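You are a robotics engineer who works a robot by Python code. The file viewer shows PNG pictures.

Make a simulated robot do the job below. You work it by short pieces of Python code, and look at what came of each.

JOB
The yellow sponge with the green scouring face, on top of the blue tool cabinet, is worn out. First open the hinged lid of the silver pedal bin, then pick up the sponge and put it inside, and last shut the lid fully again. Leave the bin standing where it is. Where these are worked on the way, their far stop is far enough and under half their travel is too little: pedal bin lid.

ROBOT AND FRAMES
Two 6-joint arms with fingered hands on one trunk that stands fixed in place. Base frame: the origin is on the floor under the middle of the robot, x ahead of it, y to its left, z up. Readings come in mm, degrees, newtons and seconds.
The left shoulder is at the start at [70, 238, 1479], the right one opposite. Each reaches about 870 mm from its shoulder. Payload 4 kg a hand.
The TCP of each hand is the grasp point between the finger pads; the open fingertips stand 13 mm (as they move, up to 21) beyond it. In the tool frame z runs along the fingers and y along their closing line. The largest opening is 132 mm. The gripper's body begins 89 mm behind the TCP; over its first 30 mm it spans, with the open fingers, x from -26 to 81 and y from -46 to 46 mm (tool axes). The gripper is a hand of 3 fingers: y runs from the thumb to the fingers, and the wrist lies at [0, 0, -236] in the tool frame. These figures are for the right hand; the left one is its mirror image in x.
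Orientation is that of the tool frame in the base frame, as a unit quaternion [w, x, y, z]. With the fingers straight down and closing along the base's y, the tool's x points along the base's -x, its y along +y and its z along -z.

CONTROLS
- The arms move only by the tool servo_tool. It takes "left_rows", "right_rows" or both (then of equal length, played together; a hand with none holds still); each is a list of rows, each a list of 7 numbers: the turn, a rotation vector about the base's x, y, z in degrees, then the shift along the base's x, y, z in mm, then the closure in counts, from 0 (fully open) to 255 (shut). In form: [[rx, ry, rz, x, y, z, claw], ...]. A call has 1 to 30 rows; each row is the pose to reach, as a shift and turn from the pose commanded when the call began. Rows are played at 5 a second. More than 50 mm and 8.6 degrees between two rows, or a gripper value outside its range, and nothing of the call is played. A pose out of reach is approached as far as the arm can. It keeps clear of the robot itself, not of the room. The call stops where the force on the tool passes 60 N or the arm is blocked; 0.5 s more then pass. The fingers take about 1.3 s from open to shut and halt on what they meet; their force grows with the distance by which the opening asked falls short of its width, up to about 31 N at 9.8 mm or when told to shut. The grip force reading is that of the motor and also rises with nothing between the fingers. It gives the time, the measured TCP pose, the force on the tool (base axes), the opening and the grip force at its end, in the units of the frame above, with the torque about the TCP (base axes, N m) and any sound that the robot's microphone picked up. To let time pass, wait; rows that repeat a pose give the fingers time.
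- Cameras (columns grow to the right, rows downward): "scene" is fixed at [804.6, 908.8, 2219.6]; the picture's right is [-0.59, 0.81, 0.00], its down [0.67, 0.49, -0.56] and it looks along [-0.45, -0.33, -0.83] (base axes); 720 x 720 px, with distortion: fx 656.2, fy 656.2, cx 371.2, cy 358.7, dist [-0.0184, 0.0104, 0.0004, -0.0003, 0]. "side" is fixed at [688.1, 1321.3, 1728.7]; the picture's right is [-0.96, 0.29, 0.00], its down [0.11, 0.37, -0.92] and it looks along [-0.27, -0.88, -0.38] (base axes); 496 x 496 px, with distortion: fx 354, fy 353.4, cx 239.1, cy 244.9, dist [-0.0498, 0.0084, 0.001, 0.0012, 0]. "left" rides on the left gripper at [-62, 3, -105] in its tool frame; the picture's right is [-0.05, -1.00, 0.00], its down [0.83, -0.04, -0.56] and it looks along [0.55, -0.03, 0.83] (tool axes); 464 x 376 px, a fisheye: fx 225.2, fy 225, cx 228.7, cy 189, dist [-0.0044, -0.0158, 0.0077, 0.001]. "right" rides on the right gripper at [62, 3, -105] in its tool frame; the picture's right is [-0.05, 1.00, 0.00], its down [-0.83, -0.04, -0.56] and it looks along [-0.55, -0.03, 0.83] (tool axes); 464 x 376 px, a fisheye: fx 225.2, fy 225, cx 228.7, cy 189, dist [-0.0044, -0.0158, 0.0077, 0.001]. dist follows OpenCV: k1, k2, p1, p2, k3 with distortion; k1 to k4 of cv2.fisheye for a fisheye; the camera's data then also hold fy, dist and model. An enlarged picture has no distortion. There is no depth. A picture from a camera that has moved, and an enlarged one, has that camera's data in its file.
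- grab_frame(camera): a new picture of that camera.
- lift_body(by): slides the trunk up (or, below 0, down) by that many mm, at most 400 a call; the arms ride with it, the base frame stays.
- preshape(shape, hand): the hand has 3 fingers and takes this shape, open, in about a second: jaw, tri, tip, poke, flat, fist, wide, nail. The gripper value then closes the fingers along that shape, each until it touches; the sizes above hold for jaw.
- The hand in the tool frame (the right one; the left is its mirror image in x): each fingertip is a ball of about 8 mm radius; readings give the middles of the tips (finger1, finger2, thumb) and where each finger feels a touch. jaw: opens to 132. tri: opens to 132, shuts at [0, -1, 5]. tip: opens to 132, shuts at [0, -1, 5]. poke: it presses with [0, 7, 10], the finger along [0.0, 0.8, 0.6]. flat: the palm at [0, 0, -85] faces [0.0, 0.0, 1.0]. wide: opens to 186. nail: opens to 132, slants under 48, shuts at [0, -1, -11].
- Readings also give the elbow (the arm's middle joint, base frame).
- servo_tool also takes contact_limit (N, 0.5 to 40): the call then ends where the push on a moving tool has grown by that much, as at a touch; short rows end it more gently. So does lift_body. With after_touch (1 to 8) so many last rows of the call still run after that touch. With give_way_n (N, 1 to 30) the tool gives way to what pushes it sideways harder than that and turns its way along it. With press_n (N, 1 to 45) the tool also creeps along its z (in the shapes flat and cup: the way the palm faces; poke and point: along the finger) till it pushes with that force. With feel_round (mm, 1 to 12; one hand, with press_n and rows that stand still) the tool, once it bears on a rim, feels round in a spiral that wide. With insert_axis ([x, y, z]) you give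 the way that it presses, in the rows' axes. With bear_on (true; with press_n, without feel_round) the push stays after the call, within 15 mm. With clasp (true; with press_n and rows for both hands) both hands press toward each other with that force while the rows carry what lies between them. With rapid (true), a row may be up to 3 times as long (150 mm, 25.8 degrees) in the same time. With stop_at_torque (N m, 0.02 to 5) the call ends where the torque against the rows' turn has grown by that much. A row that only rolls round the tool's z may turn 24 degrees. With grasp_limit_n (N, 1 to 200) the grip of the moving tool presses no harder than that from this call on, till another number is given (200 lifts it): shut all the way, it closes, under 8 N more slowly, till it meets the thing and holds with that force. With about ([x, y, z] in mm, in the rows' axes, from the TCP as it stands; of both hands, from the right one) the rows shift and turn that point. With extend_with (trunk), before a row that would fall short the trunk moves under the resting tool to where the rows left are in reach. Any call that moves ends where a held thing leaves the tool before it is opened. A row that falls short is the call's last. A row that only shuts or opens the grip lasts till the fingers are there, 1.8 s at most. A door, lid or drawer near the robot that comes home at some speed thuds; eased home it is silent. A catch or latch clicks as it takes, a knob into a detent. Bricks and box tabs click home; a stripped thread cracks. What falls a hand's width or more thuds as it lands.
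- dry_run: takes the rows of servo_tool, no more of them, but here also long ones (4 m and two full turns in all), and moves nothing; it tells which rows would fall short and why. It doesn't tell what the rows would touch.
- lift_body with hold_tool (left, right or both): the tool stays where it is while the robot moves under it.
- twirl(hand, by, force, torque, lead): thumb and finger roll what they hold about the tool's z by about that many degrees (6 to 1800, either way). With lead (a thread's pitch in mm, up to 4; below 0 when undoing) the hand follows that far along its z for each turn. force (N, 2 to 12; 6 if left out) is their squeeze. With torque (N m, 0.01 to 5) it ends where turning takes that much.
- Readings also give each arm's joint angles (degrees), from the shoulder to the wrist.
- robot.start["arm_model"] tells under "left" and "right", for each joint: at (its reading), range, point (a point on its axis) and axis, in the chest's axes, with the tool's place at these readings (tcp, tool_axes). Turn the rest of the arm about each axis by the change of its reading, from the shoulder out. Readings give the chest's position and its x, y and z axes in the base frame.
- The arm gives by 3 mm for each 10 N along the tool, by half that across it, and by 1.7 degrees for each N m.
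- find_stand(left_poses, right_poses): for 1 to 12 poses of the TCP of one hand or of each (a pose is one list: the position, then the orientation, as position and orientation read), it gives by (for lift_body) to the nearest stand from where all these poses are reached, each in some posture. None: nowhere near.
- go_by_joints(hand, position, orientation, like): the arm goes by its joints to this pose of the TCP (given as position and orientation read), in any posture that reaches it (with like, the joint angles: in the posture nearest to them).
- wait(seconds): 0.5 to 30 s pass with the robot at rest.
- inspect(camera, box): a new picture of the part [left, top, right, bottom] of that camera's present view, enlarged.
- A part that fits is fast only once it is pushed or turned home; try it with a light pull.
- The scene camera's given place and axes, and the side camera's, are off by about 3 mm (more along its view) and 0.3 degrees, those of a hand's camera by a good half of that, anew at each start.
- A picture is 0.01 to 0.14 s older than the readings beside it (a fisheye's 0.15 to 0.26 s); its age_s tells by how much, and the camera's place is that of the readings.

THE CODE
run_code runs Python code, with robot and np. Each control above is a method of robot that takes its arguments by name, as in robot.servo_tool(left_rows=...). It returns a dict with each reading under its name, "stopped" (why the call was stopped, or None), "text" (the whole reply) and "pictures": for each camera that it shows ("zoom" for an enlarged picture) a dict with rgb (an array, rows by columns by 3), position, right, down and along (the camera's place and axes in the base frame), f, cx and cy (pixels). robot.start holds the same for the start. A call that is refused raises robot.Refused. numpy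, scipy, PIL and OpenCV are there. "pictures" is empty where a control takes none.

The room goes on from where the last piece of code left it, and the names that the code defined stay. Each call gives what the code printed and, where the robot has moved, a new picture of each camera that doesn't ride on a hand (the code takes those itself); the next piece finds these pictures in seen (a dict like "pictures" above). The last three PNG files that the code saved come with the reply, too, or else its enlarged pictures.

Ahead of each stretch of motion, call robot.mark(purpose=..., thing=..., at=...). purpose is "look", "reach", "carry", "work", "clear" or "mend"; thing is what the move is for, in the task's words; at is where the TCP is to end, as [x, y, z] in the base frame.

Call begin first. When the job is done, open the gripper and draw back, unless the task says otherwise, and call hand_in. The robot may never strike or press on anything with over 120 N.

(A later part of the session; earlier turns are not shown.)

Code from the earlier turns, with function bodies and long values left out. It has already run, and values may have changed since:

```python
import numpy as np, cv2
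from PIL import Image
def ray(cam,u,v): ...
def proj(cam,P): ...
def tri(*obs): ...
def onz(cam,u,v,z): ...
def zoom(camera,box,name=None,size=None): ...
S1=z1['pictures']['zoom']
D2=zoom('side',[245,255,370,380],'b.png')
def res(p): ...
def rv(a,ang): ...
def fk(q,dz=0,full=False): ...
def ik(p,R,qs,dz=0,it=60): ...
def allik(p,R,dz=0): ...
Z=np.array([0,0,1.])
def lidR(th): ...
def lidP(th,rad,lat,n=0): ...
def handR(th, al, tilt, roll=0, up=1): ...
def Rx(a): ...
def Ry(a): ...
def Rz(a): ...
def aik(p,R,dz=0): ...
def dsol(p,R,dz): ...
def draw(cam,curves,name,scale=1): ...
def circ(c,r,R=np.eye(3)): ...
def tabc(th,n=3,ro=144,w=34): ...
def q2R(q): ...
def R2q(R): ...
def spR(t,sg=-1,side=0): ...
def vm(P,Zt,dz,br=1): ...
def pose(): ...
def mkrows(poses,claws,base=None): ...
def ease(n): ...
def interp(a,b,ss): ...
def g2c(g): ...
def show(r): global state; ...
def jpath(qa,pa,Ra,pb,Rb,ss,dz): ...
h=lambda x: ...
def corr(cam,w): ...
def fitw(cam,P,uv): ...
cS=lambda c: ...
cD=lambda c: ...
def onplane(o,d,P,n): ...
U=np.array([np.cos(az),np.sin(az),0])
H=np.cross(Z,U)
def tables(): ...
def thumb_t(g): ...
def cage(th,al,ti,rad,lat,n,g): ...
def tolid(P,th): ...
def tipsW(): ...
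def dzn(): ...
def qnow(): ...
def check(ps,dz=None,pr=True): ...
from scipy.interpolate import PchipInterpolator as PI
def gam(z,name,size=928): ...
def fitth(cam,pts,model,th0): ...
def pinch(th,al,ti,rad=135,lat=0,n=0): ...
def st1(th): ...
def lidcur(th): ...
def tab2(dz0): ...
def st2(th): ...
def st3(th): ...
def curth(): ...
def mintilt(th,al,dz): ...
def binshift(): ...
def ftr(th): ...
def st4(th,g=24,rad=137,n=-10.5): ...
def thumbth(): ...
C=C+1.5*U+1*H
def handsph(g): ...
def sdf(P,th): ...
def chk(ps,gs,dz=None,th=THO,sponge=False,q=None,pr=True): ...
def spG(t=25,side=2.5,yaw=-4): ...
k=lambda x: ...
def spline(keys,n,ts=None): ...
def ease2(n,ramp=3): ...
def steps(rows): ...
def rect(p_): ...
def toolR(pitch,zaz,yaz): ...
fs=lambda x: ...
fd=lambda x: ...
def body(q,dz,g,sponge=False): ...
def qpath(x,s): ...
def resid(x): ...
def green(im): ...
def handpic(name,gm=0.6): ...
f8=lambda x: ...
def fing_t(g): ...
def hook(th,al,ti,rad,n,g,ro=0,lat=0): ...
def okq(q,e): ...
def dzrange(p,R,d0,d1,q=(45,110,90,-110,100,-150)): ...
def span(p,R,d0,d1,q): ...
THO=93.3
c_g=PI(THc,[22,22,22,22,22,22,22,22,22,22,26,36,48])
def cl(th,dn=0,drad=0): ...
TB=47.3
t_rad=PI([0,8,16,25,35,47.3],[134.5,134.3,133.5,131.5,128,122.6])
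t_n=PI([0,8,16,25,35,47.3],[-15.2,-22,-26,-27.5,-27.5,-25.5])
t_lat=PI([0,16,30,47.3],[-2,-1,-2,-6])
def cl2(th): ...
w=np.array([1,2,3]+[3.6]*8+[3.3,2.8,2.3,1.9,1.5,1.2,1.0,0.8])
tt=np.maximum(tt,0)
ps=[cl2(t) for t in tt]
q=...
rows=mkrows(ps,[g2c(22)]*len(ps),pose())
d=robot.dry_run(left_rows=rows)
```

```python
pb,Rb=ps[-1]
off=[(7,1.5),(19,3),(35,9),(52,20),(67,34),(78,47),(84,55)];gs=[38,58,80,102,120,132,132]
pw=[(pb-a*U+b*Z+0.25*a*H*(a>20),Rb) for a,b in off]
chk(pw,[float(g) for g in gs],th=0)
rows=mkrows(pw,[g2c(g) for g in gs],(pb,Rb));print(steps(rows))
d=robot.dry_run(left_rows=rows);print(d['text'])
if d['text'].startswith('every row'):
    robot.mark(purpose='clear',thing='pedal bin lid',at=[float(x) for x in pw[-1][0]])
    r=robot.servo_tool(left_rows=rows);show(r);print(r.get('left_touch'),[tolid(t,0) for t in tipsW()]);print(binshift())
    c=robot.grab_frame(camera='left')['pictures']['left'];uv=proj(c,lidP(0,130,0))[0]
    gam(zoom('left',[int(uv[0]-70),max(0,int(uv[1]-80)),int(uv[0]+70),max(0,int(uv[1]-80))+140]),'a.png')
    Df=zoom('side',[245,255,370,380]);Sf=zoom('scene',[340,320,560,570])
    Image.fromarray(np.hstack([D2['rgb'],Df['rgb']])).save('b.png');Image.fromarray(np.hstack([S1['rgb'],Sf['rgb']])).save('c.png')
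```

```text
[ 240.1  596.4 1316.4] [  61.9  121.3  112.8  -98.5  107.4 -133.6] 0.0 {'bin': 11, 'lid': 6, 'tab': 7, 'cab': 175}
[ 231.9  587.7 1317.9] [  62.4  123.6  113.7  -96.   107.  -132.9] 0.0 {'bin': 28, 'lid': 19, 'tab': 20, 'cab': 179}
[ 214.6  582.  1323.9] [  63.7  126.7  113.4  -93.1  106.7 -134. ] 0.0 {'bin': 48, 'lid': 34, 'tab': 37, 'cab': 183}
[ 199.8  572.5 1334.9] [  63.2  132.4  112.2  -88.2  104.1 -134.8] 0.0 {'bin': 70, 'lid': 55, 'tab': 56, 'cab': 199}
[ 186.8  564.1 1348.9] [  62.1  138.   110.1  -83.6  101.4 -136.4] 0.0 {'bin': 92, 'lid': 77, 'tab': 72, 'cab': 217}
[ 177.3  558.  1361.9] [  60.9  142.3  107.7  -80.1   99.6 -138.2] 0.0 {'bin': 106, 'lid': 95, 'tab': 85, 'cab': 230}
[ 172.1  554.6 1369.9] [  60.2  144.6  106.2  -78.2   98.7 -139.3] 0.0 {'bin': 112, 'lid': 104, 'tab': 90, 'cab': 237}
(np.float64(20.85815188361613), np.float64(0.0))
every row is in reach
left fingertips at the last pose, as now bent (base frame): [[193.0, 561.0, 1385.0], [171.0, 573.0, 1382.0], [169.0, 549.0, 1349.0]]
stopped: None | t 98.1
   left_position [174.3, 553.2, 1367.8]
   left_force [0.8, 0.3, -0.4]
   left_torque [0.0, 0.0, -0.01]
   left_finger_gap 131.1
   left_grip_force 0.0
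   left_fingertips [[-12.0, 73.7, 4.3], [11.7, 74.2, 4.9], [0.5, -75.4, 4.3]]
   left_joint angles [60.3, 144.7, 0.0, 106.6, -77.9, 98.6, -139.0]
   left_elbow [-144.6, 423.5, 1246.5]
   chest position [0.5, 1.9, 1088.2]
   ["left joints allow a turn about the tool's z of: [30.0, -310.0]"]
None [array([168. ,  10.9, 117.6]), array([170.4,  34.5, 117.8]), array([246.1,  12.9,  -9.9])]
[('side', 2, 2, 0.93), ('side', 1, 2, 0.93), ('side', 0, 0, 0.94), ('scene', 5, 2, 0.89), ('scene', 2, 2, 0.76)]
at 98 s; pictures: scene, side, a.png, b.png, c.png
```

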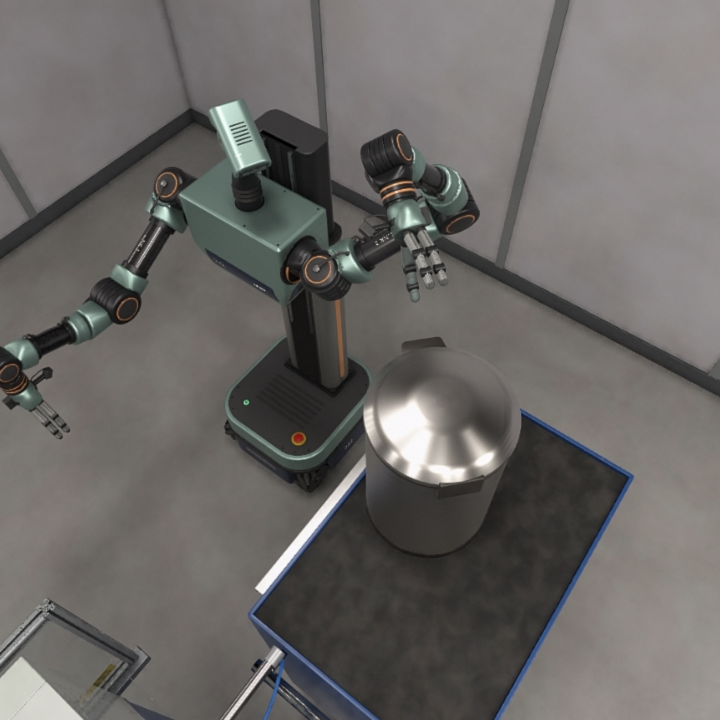

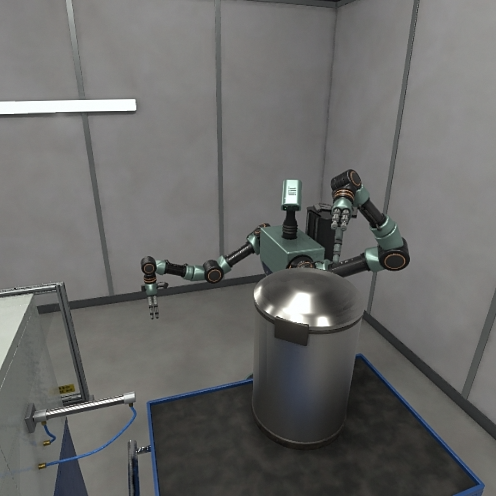

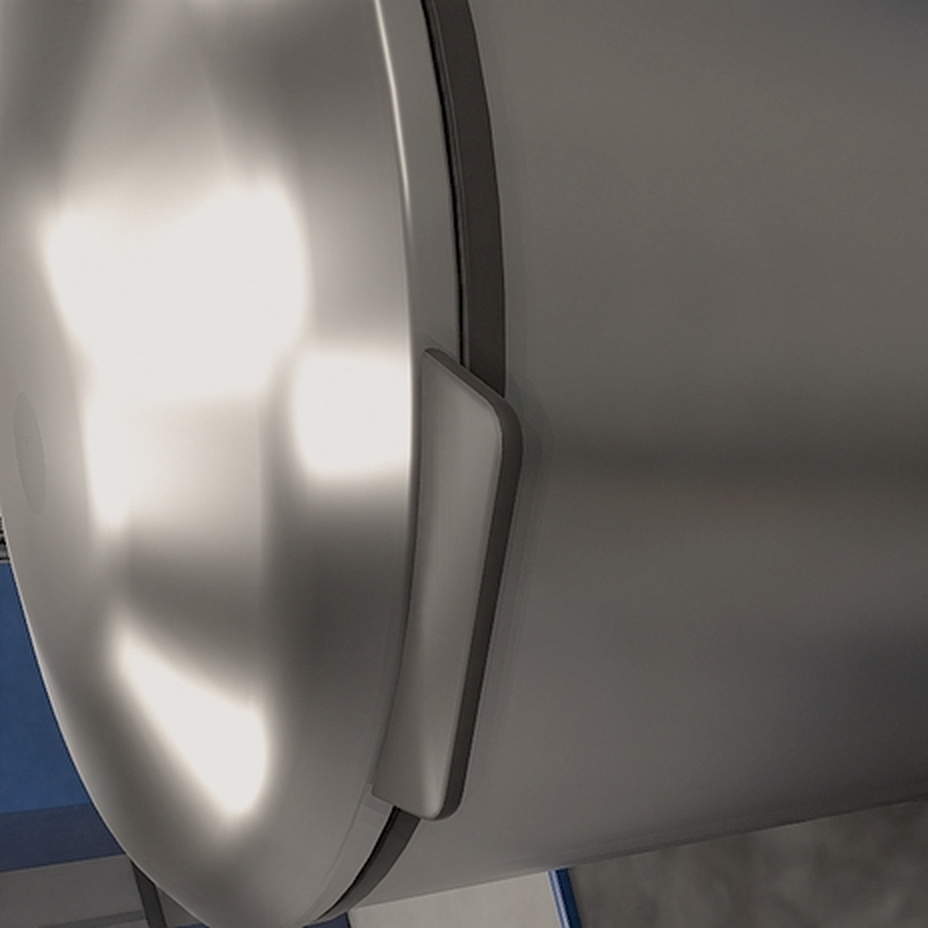

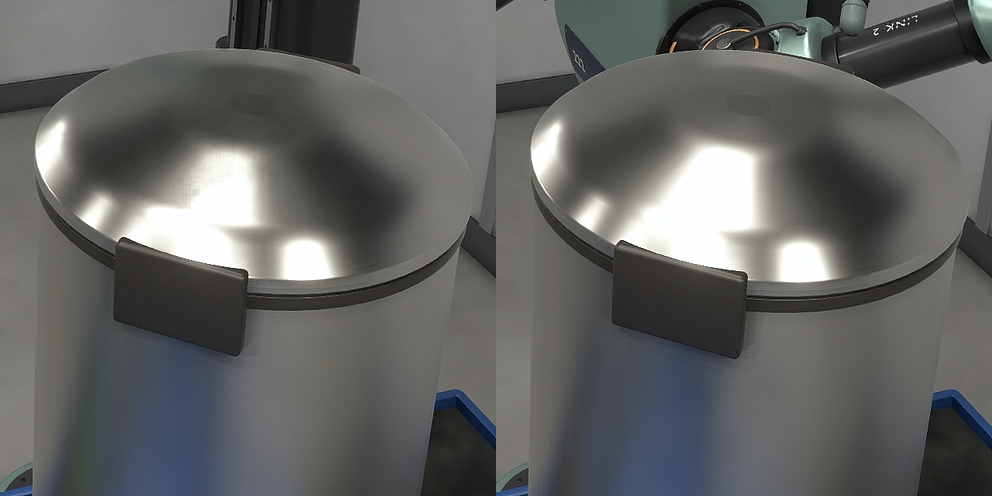

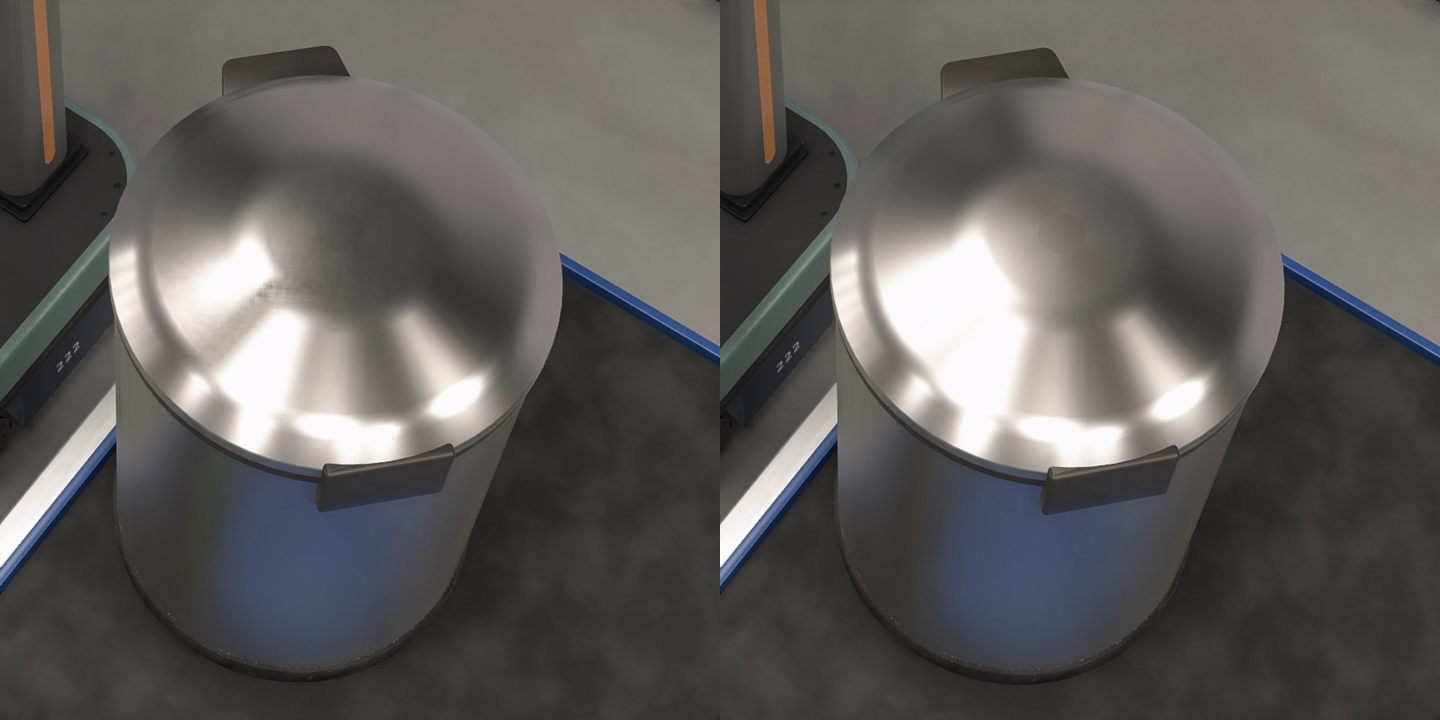

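Request:
hand_in()

```text
Handed in.
```

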